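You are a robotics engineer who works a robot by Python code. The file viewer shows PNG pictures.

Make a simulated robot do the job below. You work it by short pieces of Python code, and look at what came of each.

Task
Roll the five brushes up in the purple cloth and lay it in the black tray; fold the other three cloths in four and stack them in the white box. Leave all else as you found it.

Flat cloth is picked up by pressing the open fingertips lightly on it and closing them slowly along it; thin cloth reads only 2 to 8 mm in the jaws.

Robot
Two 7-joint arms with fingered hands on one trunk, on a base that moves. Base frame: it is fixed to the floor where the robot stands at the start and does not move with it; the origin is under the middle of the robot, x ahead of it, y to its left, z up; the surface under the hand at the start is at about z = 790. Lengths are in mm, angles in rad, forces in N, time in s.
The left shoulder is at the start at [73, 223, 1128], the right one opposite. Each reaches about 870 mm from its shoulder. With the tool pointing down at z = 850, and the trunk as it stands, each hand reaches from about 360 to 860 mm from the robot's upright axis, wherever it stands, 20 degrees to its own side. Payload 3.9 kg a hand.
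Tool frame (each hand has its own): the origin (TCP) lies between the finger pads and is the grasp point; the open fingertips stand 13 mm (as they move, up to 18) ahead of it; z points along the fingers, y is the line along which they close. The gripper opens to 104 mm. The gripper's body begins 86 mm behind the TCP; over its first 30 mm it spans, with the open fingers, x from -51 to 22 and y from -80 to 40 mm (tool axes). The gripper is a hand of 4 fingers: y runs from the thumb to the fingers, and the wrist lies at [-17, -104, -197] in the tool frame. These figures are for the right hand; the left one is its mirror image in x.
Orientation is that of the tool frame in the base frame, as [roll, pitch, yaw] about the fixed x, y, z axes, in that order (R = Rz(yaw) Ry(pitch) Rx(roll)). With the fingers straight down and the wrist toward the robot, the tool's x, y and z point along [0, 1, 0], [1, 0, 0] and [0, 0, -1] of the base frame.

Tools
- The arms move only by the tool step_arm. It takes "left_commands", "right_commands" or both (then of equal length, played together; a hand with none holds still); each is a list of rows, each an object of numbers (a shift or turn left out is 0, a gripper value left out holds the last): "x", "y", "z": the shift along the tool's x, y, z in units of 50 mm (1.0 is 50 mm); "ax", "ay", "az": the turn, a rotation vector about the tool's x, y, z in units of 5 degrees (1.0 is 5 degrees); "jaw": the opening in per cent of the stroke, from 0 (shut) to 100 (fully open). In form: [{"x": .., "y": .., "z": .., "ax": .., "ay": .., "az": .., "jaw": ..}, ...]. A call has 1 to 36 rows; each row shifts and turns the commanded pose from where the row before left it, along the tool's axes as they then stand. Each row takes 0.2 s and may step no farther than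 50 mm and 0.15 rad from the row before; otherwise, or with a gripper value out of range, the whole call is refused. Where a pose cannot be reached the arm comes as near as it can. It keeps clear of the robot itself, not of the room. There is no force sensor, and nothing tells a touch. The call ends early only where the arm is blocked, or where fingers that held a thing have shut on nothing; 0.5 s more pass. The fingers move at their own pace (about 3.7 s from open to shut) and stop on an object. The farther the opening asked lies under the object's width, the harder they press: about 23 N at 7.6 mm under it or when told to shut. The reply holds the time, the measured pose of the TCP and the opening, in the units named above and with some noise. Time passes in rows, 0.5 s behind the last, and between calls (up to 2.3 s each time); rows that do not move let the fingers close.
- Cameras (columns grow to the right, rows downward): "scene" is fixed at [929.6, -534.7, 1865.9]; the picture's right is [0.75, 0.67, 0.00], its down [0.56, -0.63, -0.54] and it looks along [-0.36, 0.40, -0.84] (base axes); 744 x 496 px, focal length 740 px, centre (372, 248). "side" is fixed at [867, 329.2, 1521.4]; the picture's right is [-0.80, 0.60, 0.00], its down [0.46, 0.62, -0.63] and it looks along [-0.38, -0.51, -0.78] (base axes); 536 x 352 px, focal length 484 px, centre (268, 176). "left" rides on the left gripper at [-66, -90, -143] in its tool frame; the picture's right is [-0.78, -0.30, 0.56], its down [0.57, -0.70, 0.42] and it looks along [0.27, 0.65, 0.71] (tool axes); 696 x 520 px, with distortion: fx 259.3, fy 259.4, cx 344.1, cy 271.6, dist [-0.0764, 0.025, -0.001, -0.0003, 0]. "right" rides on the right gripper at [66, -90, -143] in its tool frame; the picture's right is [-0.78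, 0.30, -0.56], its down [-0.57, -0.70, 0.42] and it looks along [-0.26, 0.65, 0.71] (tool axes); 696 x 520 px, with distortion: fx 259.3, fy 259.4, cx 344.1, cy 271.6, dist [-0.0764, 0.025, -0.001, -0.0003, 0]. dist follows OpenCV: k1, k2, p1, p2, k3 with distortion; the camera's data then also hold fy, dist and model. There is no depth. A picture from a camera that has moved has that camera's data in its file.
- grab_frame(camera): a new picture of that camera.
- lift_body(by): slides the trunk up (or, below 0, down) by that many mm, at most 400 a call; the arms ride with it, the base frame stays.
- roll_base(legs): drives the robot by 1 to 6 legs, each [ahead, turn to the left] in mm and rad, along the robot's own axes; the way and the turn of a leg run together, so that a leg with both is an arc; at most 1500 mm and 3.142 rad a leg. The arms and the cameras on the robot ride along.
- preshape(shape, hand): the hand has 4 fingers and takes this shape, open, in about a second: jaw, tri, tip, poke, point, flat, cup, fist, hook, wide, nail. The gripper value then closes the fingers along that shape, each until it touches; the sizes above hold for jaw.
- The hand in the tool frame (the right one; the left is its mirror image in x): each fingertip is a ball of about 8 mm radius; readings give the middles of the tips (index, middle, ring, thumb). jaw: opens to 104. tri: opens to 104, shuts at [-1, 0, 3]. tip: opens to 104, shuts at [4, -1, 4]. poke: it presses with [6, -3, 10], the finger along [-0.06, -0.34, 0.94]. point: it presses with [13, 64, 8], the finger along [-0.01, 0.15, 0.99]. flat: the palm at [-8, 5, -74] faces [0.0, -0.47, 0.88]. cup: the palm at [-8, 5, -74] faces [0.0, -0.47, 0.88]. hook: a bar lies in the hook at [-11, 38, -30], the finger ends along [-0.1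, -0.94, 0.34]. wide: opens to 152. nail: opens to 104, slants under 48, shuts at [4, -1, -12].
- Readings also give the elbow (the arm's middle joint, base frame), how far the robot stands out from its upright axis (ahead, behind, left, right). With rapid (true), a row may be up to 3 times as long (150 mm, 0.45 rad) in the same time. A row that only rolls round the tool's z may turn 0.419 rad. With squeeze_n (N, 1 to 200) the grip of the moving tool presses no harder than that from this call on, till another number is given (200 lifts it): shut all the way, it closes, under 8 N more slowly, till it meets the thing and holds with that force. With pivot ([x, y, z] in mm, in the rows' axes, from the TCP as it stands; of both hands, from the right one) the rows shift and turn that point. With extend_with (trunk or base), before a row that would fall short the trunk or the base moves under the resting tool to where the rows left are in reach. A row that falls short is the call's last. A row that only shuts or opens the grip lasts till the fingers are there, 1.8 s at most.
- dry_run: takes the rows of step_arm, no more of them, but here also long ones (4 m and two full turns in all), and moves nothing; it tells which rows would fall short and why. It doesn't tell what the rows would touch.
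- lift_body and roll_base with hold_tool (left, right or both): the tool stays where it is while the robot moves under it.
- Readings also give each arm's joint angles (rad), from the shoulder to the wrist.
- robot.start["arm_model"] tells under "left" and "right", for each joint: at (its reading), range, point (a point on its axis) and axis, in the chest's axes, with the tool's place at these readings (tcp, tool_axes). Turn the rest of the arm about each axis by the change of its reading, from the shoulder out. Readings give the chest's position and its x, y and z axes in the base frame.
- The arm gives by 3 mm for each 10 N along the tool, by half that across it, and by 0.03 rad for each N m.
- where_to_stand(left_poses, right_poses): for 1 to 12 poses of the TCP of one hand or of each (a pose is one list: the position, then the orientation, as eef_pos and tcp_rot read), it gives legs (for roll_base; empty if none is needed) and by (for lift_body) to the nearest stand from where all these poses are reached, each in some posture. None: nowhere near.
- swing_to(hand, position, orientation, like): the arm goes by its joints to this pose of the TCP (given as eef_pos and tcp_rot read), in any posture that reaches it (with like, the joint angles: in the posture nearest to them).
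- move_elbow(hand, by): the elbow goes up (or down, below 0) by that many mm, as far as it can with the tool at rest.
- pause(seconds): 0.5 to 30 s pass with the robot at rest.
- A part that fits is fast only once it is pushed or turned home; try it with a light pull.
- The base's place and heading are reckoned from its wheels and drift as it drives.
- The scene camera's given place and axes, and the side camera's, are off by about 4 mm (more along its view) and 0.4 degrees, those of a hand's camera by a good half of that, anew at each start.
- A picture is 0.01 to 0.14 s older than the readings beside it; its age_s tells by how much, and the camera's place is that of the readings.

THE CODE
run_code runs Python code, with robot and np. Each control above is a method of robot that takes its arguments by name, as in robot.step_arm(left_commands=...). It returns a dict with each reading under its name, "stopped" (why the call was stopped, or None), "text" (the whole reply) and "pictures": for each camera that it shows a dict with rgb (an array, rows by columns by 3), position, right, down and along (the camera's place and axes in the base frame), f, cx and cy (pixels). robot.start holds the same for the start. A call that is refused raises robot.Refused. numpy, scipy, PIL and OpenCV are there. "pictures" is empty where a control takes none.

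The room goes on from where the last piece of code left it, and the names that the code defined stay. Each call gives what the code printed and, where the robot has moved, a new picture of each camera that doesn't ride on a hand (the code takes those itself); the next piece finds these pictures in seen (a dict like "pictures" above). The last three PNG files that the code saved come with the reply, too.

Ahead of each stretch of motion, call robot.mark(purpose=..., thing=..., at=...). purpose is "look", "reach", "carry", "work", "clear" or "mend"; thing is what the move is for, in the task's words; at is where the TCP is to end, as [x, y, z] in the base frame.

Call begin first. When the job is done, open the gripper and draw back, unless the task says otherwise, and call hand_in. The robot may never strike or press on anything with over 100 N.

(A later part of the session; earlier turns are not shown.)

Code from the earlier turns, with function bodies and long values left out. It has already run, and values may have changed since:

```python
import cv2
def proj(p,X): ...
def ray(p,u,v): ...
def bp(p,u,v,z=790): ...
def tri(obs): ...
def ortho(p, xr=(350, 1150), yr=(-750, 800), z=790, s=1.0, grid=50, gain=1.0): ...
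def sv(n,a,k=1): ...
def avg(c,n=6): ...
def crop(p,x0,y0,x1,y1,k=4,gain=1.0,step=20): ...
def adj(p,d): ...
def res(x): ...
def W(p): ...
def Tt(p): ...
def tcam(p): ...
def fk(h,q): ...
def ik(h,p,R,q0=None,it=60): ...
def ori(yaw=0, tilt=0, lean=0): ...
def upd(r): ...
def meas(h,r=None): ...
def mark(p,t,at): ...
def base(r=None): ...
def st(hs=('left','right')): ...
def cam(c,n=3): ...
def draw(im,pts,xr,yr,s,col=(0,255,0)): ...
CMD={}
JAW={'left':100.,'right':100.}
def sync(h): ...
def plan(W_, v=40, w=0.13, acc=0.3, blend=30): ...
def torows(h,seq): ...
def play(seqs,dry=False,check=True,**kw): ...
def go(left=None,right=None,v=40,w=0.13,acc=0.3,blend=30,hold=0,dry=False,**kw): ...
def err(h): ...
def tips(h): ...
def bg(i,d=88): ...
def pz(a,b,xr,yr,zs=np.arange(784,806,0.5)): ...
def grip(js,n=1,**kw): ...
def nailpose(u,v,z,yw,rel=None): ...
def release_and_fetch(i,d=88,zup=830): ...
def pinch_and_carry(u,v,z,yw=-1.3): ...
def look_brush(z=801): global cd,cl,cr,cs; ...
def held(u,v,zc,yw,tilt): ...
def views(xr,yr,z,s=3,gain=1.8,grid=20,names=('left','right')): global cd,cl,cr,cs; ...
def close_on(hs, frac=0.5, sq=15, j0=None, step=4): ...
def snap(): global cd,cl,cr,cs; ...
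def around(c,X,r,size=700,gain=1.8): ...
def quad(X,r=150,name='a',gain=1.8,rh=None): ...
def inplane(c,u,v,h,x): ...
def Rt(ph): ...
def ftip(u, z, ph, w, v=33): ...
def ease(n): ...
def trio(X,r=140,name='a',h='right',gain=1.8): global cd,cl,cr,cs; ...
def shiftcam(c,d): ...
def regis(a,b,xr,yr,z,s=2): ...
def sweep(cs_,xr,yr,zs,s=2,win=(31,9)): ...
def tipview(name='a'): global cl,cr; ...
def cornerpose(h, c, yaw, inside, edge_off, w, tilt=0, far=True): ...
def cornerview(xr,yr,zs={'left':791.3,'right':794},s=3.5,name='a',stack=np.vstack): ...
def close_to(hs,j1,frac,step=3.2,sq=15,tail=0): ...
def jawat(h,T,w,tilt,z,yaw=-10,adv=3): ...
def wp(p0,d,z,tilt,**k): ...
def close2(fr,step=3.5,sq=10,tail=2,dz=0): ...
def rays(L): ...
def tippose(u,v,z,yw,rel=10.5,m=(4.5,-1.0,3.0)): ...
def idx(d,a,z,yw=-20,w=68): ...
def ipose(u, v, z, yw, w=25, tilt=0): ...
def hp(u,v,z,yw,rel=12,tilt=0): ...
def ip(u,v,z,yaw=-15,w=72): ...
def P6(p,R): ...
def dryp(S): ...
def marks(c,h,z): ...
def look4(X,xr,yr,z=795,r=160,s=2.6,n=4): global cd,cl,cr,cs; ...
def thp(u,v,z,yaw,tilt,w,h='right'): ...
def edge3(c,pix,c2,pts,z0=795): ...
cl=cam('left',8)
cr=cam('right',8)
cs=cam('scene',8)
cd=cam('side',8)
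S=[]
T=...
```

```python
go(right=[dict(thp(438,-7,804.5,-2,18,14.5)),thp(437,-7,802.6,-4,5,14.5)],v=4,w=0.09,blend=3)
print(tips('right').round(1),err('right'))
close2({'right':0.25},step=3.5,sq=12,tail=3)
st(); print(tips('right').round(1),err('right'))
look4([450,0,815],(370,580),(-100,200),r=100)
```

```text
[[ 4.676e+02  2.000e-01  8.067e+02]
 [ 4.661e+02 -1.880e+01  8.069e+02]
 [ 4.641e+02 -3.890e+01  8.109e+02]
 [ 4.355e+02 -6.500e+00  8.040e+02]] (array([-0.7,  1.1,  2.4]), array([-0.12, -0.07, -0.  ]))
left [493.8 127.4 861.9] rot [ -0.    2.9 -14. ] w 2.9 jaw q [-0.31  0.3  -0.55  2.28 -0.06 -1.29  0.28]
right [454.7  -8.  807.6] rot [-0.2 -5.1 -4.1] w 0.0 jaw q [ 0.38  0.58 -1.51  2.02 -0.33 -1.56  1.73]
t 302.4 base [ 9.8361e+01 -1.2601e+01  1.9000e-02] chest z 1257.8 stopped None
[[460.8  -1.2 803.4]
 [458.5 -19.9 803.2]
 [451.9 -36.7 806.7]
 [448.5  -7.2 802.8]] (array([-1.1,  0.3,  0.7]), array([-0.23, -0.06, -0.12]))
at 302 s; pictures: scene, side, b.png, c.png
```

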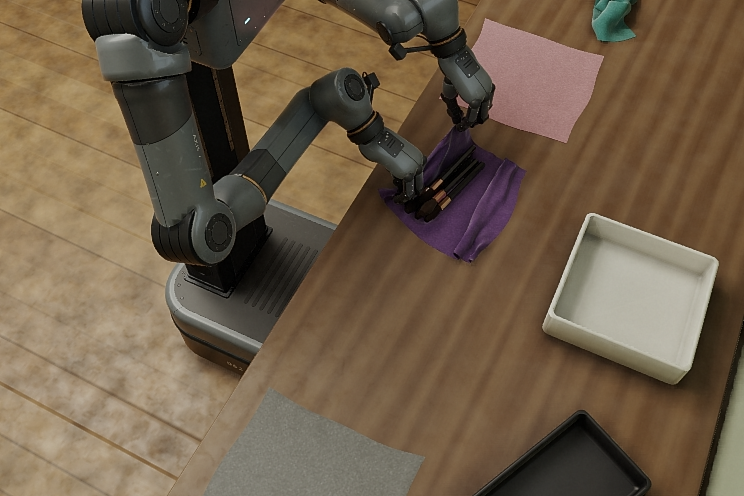

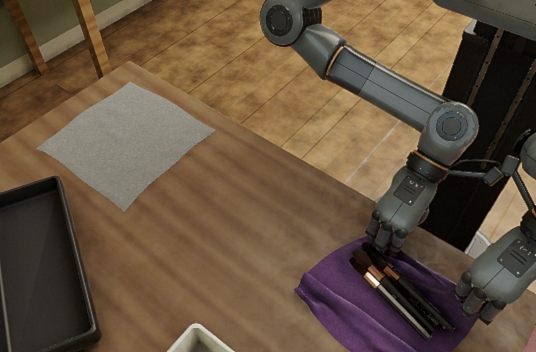

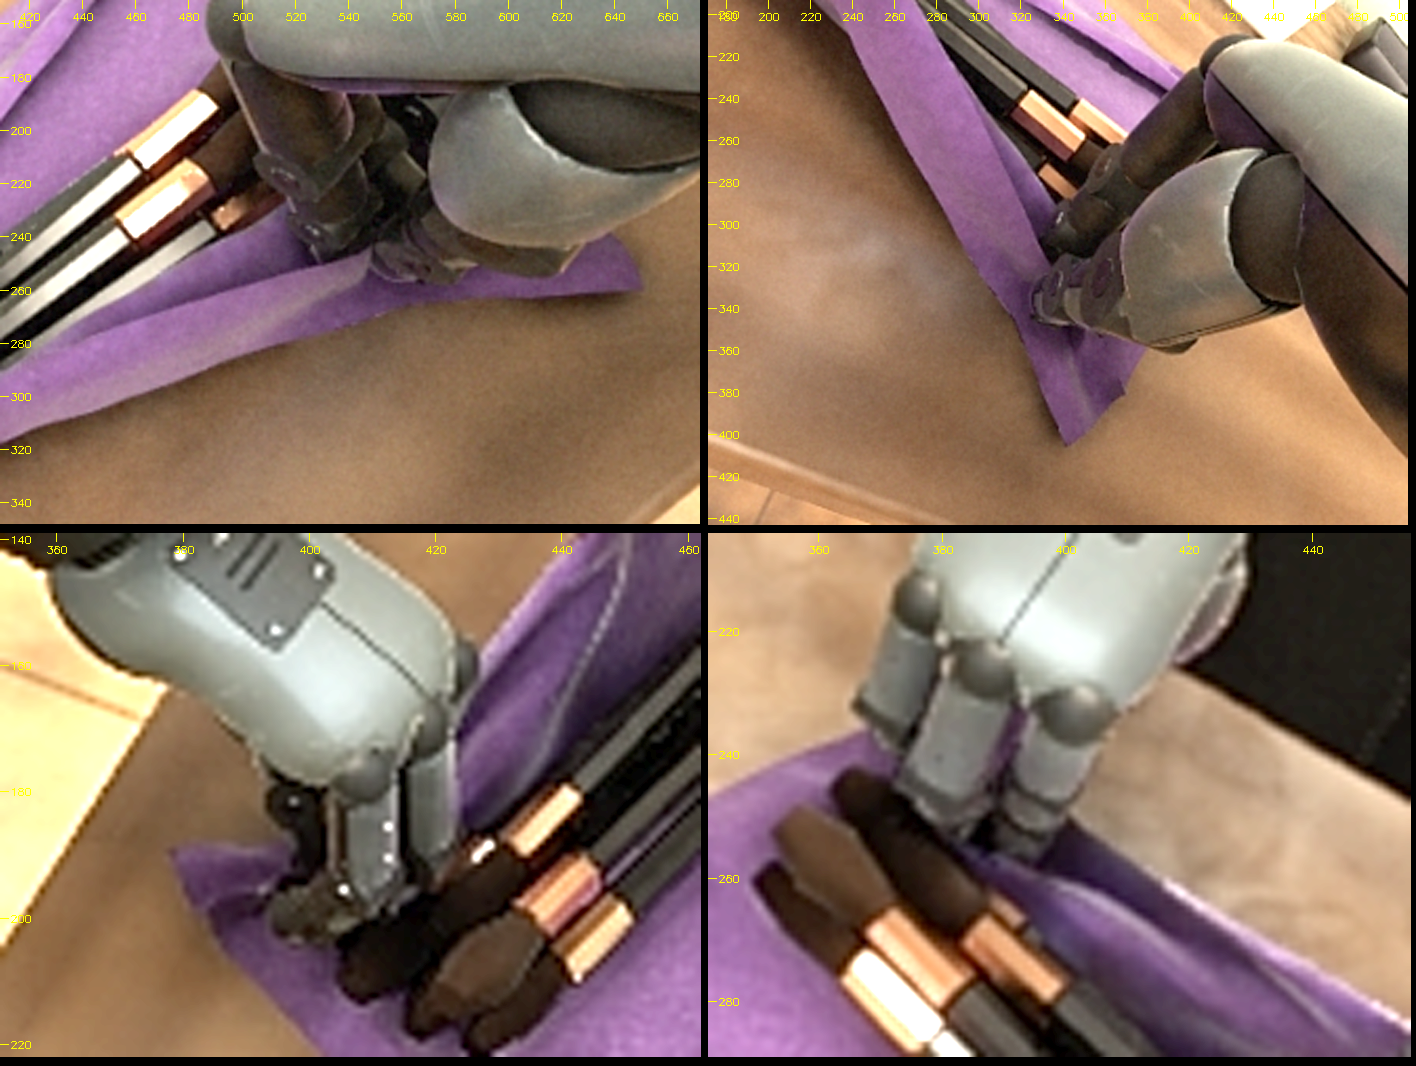

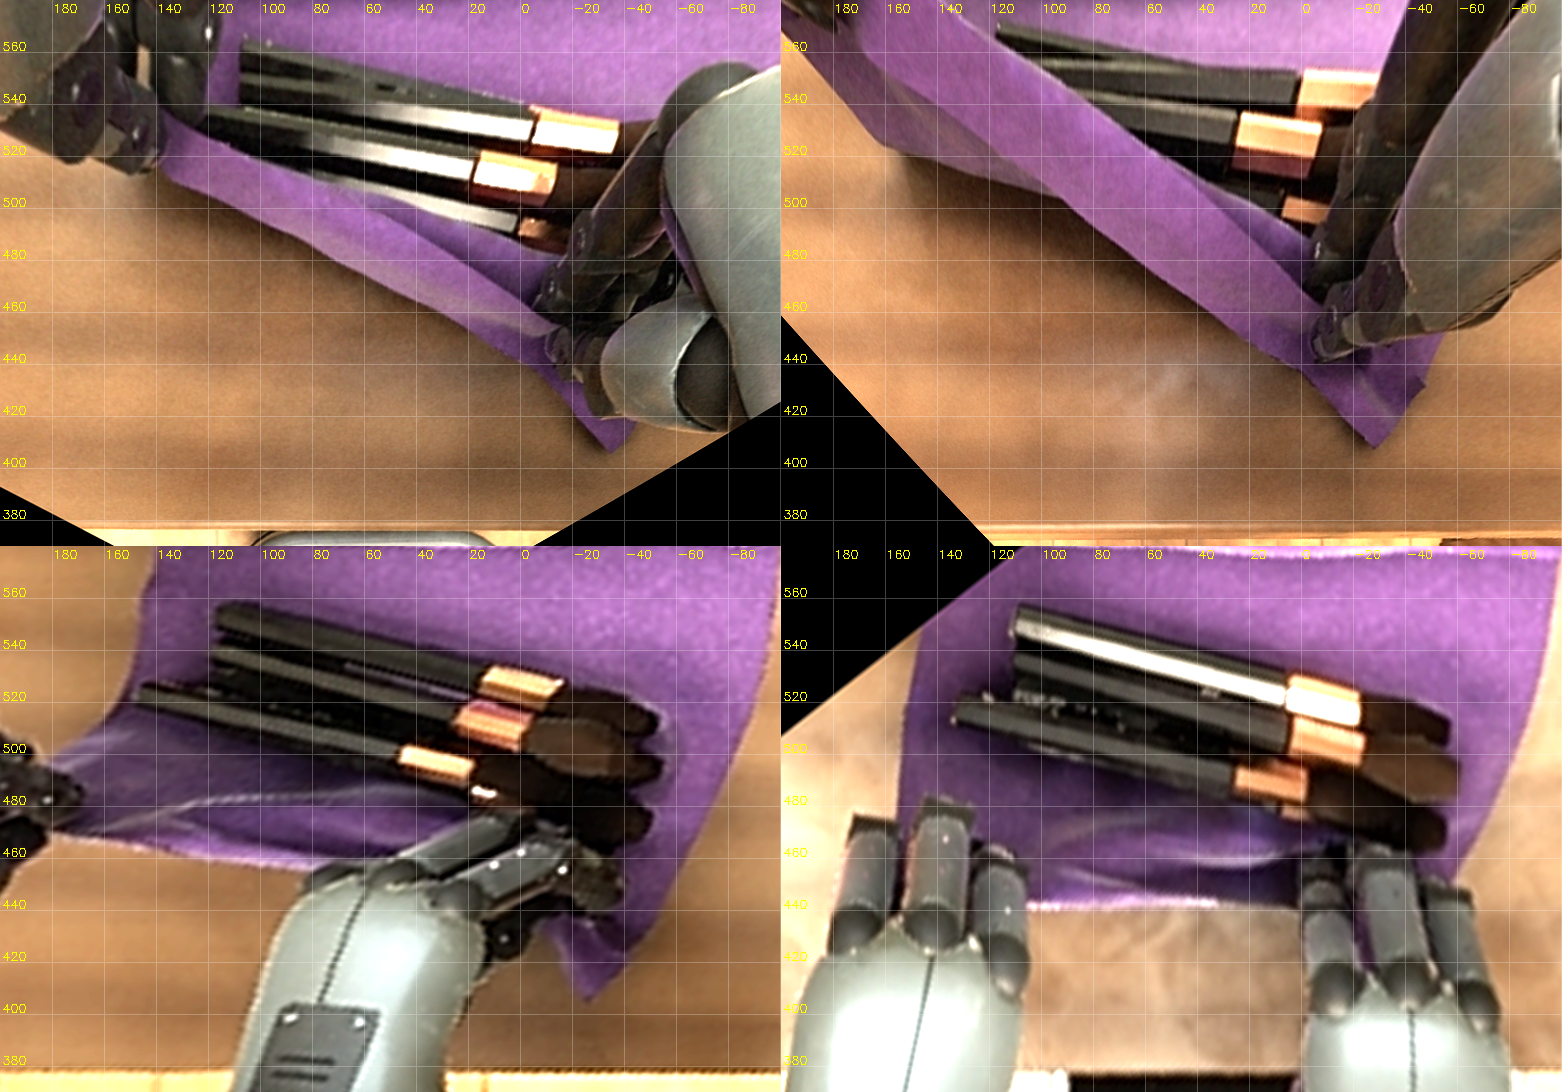

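```python
JAW['right']=0
p=CMD['right'][0]
Lw=[dict(p=[494,128,862]),dict(p=[480,131,856],R=ori(-14,0)),dict(p=[466,133,848],R=ori(-14,0))]
Rw=[dict(p=p+[-10,0,14],R=ori(-2,12),jaw=30,r=8),thp(408,20,815,4,42,31),thp(410,62,810,5,58,31)]
mark('mend','the purple cloth',Rw[-1]['p'])
print(go(left=Lw,right=Rw,v=16,w=0.11,dry=True))
go(left=Lw,right=Rw,v=16,w=0.11)
st(); print(tips('right').round(1))
look4([450,50,810],(370,580),(-100,200),r=140)
```

```text
DRY 11 rows: every row is in reach
True
left [466.  132.6 848. ] rot [ -0.1   0.2 -14. ] w 2.9 jaw q [-0.46  0.34 -0.56  2.32 -0.12 -1.14  0.28]
right [419.5  63.8 832.5] rot [ -0. -58.   5.] w 29.3 jaw q [ 0.35  0.27 -1.84  1.4  -1.28 -1.75  2.08]
t 304.9 base [ 9.8361e+01 -1.2601e+01  1.9000e-02] chest z 1258.6 stopped None
[[434.8  74.5 849.2]
 [436.4  53.8 850. ]
 [435.5  33.4 851.8]
 [408.9  63.1 809.7]]
at 305 s; pictures: scene, side, b.png, c.png
```

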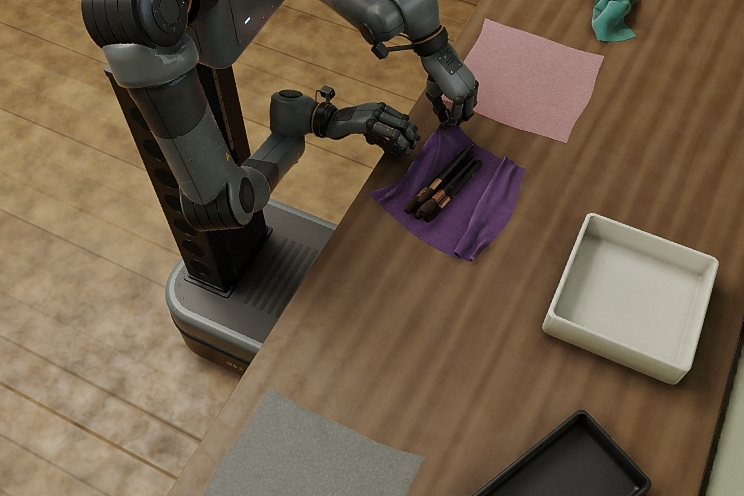

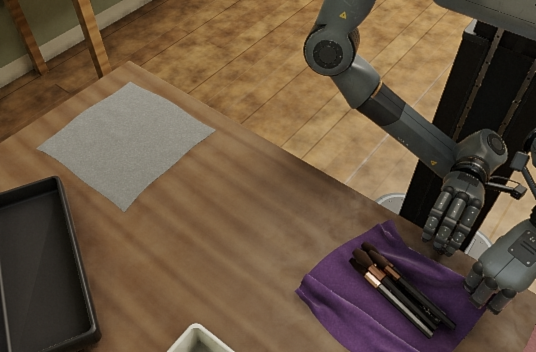

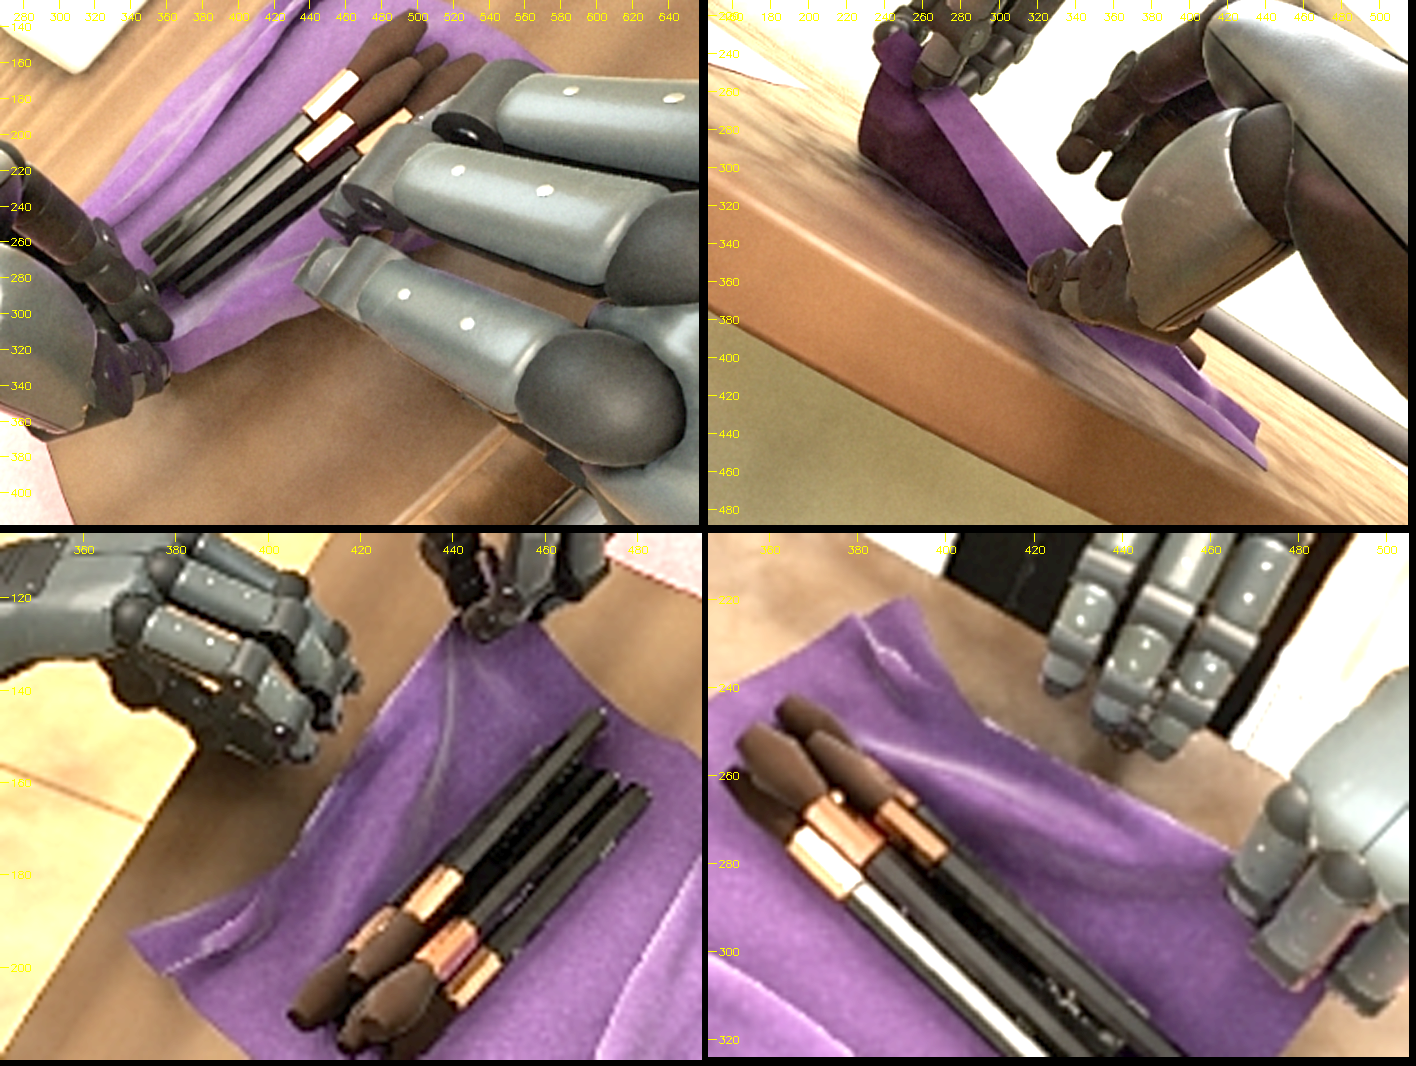

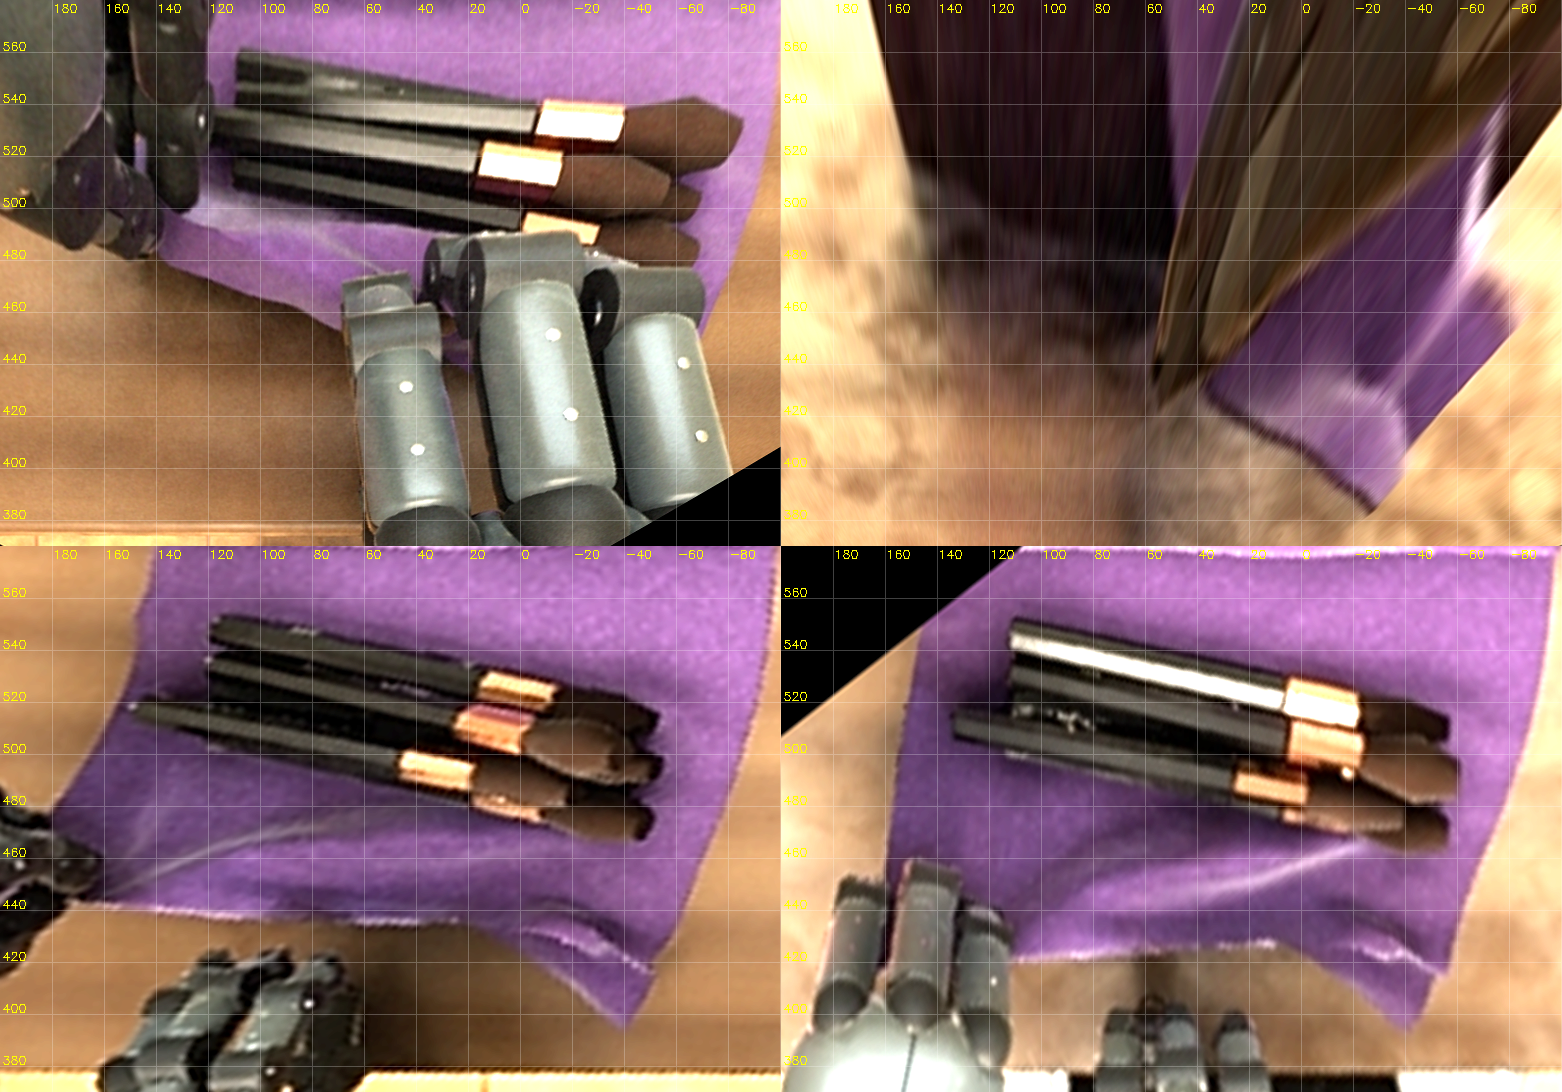

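```python
cl2=dict(cl); cl2['position']=np.array(cl['position'])+[-1,9,2.7]
pts=np.array([(440,40),(453,70),(460,85),(465,100),(472,120),(479,135)],float)+[-1,9]
print(edge3(cr,[(266,276),(281,299),(296,322),(306,337),(315,350)],cl2,pts,797.7))
sv('a',crop(cr,210,200,450,470,4,2.6))
# thumb joints in the tool frame
sv('b',crop(cs,355,110,440,180,9,2.6))
```

```text
[[459.3 126.3 830. ]
 [452.8 106.3 821.8]
 [446.6  87.2 813.8]
 [444.7  74.5 808.5]
 [441.6  63.7 804.2]]
at 305 s; pictures: a.png, b.png
```

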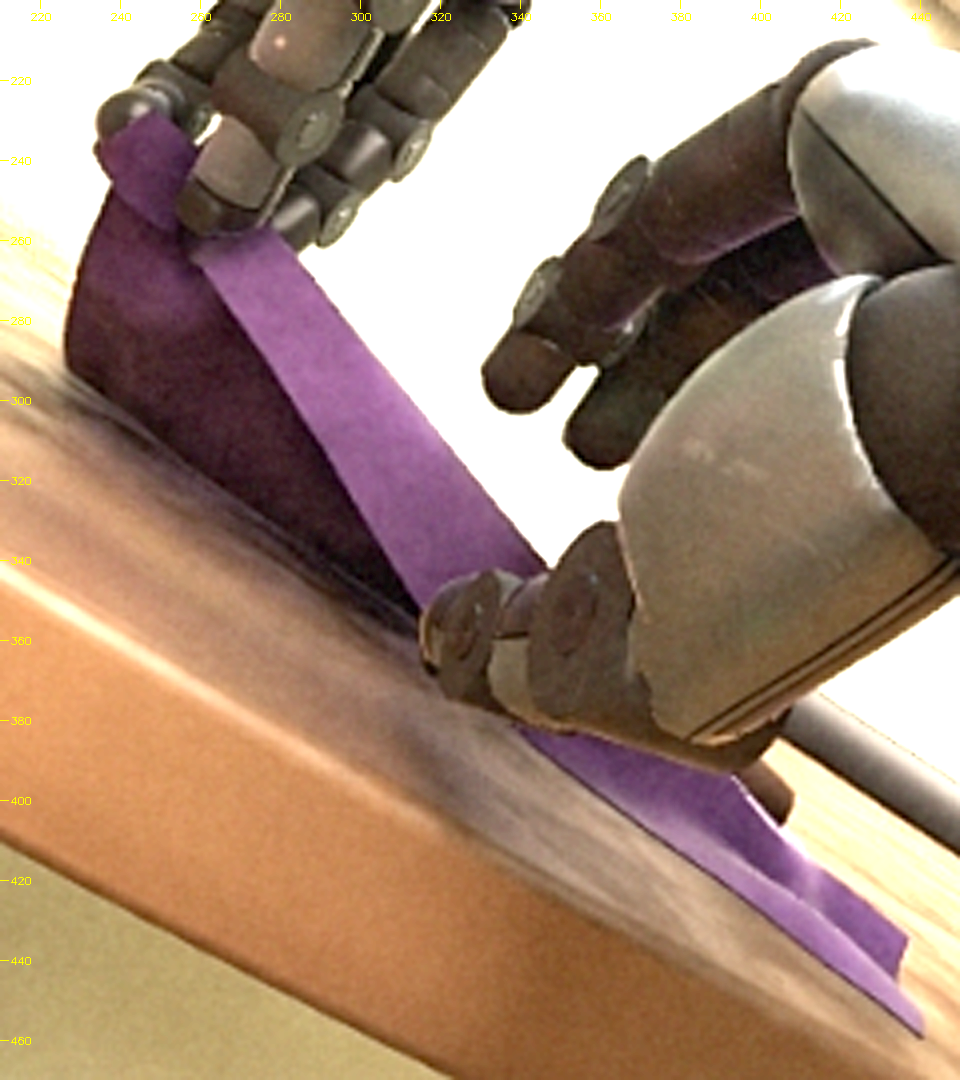

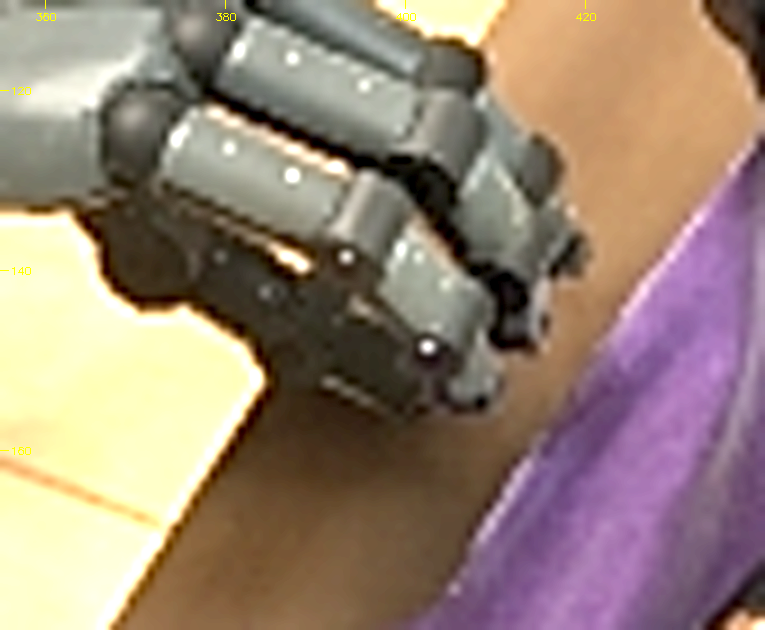

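```python
R1_=ori(-12,2.0)
mark('mend','the purple cloth',[427.5,-18.5,802])
go(left=[dict(p=[466,133,848],R=ori(-17,0)),dict(p=[466,132,847],R=ori(-24,0))],right=[dict(p=[414,5,838],R=ori(-4,25),jaw=34),dict(p=[427,-18.5,824],R=R1_)],v=18,w=0.14,blend=20)
st(); print(tips('right').round(1))
snap(); xr=(370,520);yr=(-90,90)
def marks(c,h,z,s=4):
    im=ortho(c,xr,yr,z,s,gain=2.4,grid=20)
    for t in tips(h): cv2.circle(im,(int((yr[1]-t[1])*s),int((xr[1]-t[0])*s)),int(8*s),(0,255,0),1)
    return im
sv('a',np.hstack([marks(cr,'right',795),marks(cl,'right',795)]))
```

```text
left [465.5 131.9 847. ] rot [  0.    0.1 -23.8] w 2.9 jaw q [-0.43  0.44 -0.54  2.34  0.06 -1.11  0.15]
right [426.2 -18.4 823.9] rot [ -0.1  -2.  -12. ] w 33.2 jaw q [ 0.2   0.52 -1.4   2.08 -0.41 -1.68  1.67]
t 307.3 base [ 9.8361e+01 -1.2601e+01  1.9000e-02] chest z 1258.9 stopped None
[[452.7 -15.2 820.5]
 [448.  -34.3 820.9]
 [445.  -55.9 823.2]
 [401.2 -13.3 820.3]]
at 307 s; pictures: scene, side, a.png
```

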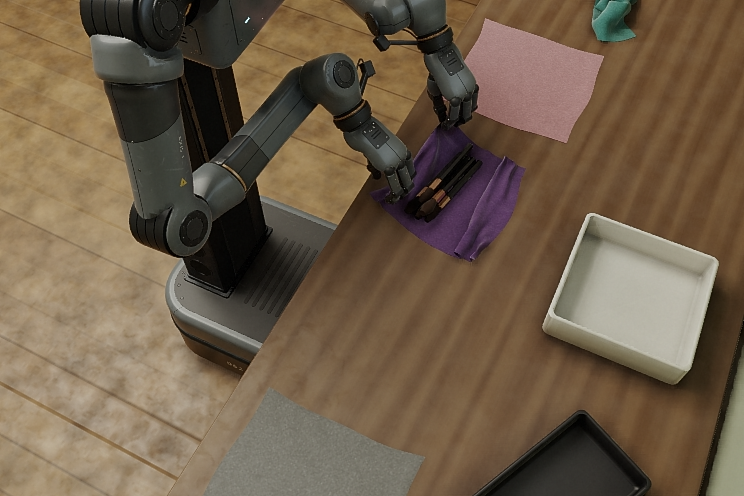

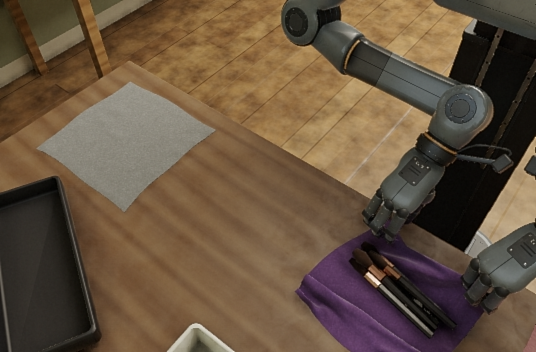

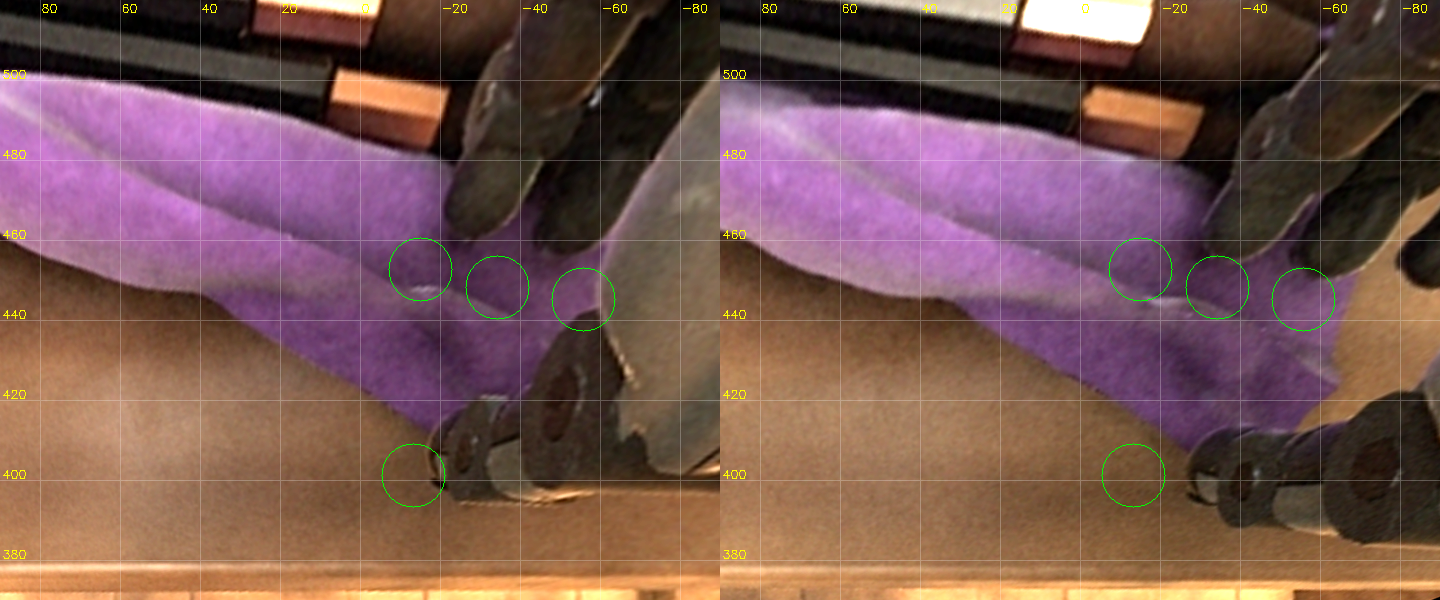

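```python
go(right=[dict(p=[429,-27,812],r=4),dict(p=[429,-27.5,802.0])],v=7)
print(tips('right').round(1),err('right'))
close2({'right':0.25},step=3.2,sq=12,tail=3)
st(); print(tips('right').round(1),err('right'))
look4([445,-10,810],(370,580),(-100,200),r=90)
```

```text
[[455.3 -23.5 803.5]
 [450.6 -42.7 803.8]
 [447.6 -64.2 806. ]
 [401.6 -22.4 804.1]] (array([-0.2,  0.7,  4.9]), array([0.13, 0.05, 0.03]))
left [465.1 131.9 847.2] rot [  0.    0.1 -23.7] w 2.9 jaw q [-0.43  0.43 -0.54  2.34  0.06 -1.11  0.16]
right [437.4 -28.9 804.6] rot [ -0.   -2.3 -12. ] w 7.3 jaw q [ 0.19  0.55 -1.39  2.04 -0.4  -1.6   1.69]
t 312.9 base [ 9.8361e+01 -1.2601e+01  1.9000e-02] chest z 1259.0 stopped None
[[448.2 -23.1 802.5]
 [445.3 -41.4 801.9]
 [436.9 -59.4 804.6]
 [432.4 -28.2 803.6]] (array([-0.3,  0.4,  2.6]), array([-0.07, -0.32,  0.03]))
at 313 s; pictures: scene, side, b.png, c.png
```

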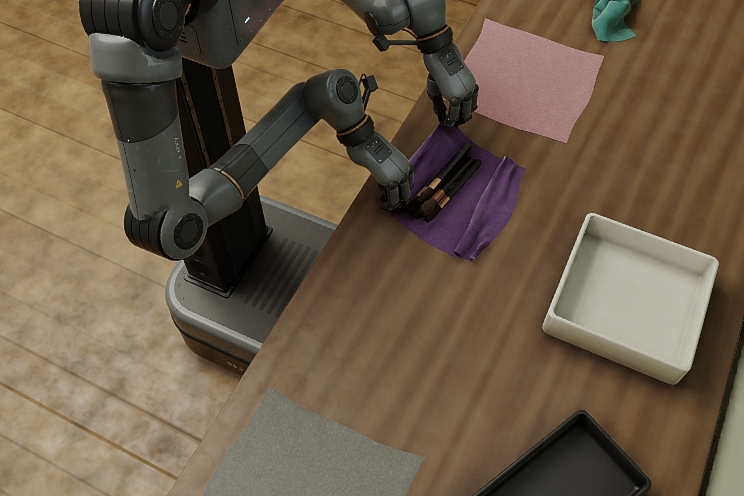

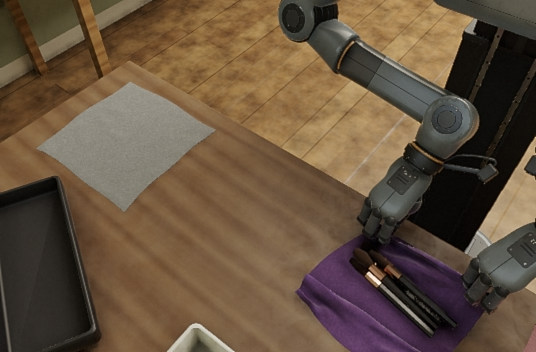

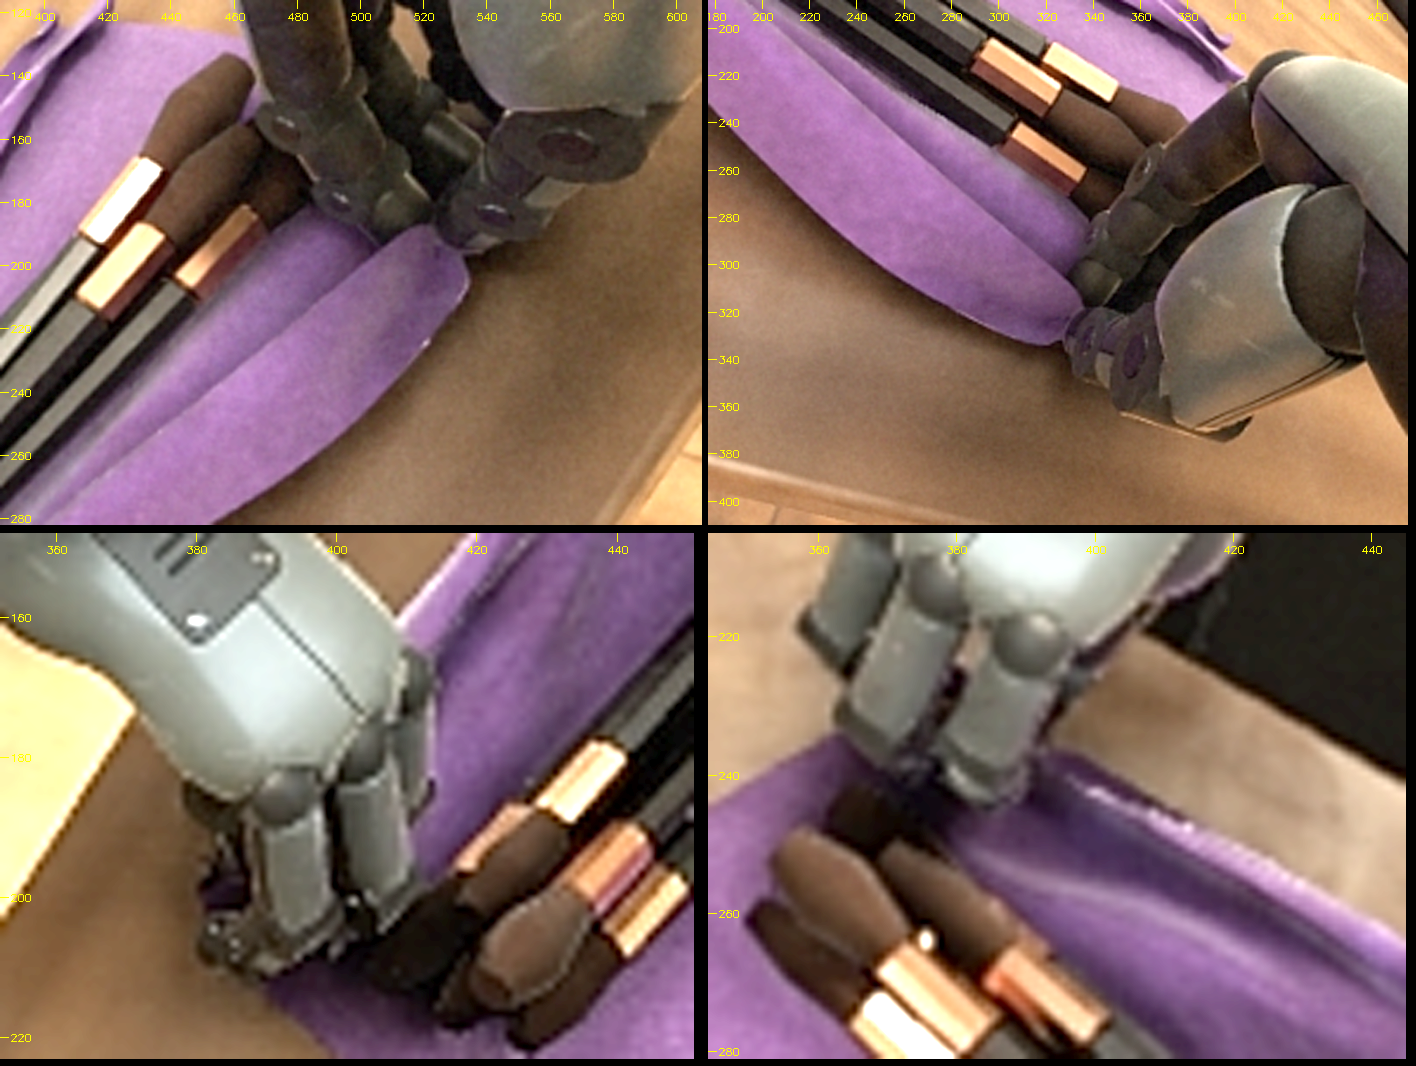

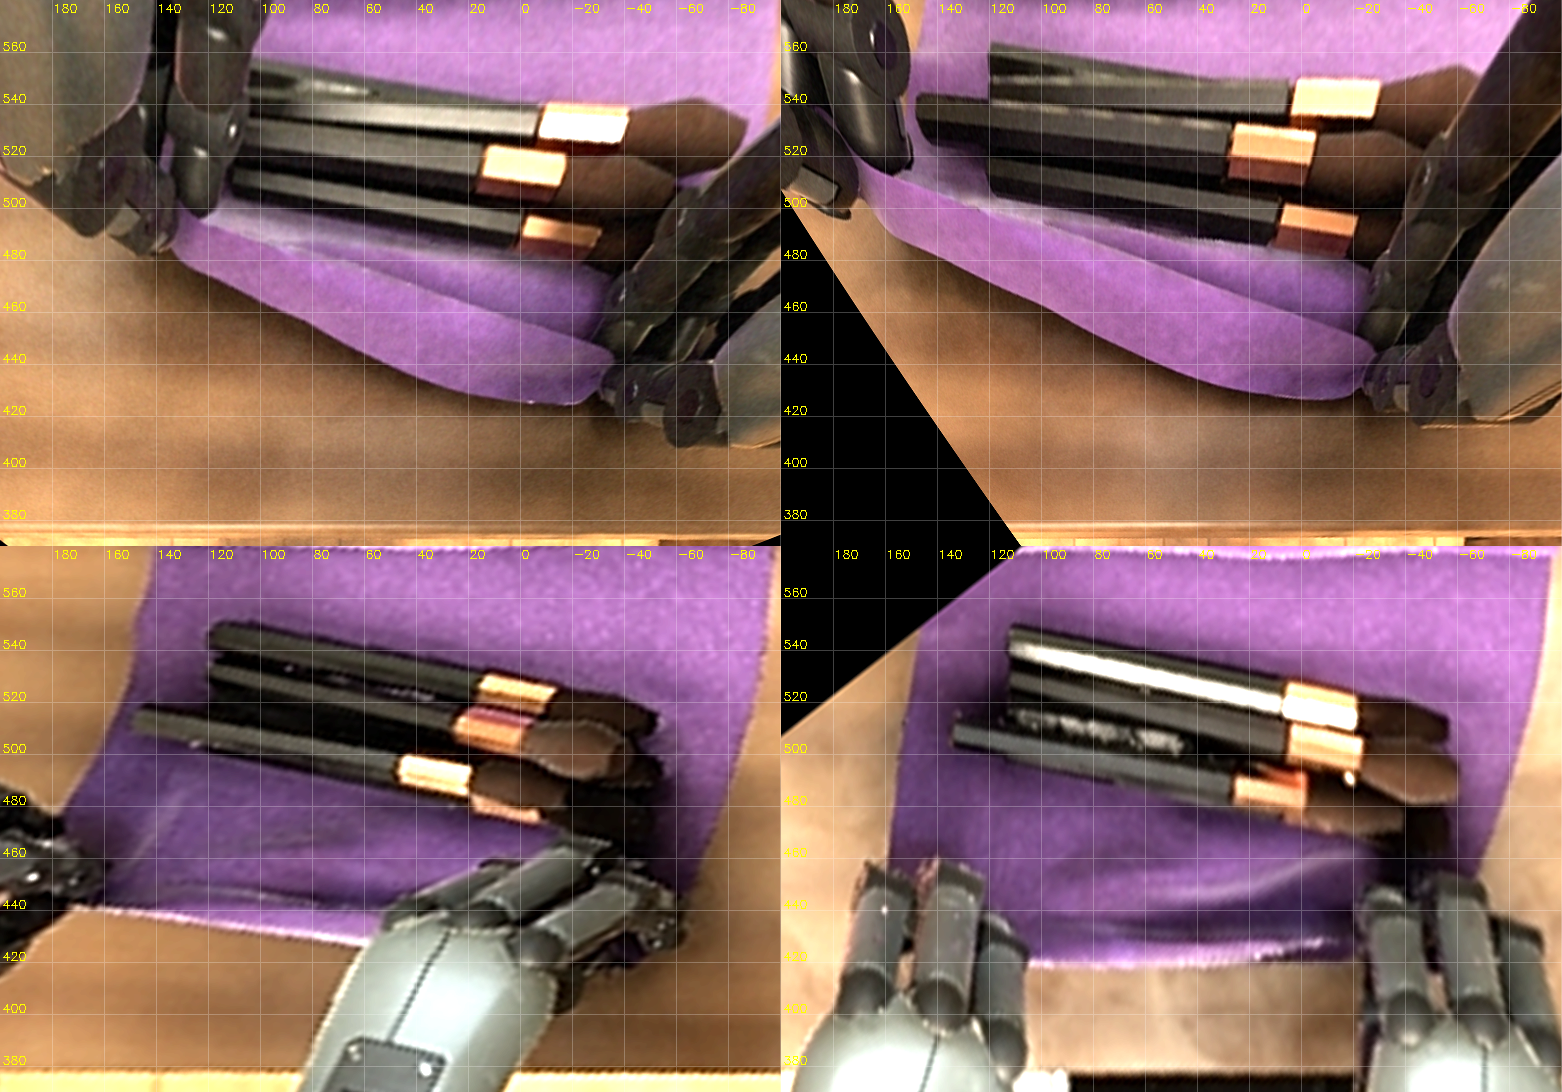

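```python
mark('work','the purple cloth',[452,-30,840])
go(left=[dict(p=[472,132,852],R=ori(-24,-2))],right=[dict(p=[452,-29,838],R=ori(-4,0))],v=6,w=0.06)
st(); print(tips('right').round(1))
look4([465,30,825],(370,580),(-100,200),r=130)
```

```text
left [471.6 131.3 851.3] rot [  0.1   1.8 -23.9] w 2.9 jaw q [-0.38  0.43 -0.54  2.34  0.08 -1.18  0.16]
right [451.9 -29.2 838.7] rot [ 0.  -0.2 -4. ] w 5.1 jaw q [ 0.25  0.62 -1.34  2.16 -0.28 -1.58  1.54]
t 314.9 base [ 9.8361e+01 -1.2601e+01  1.9000e-02] chest z 1258.4 stopped None
[[461.8 -21.9 836.2]
 [459.8 -41.2 836.2]
 [454.3 -59.7 838.8]
 [446.9 -29.1 837.9]]
at 315 s; pictures: scene, side, b.png, c.png
```

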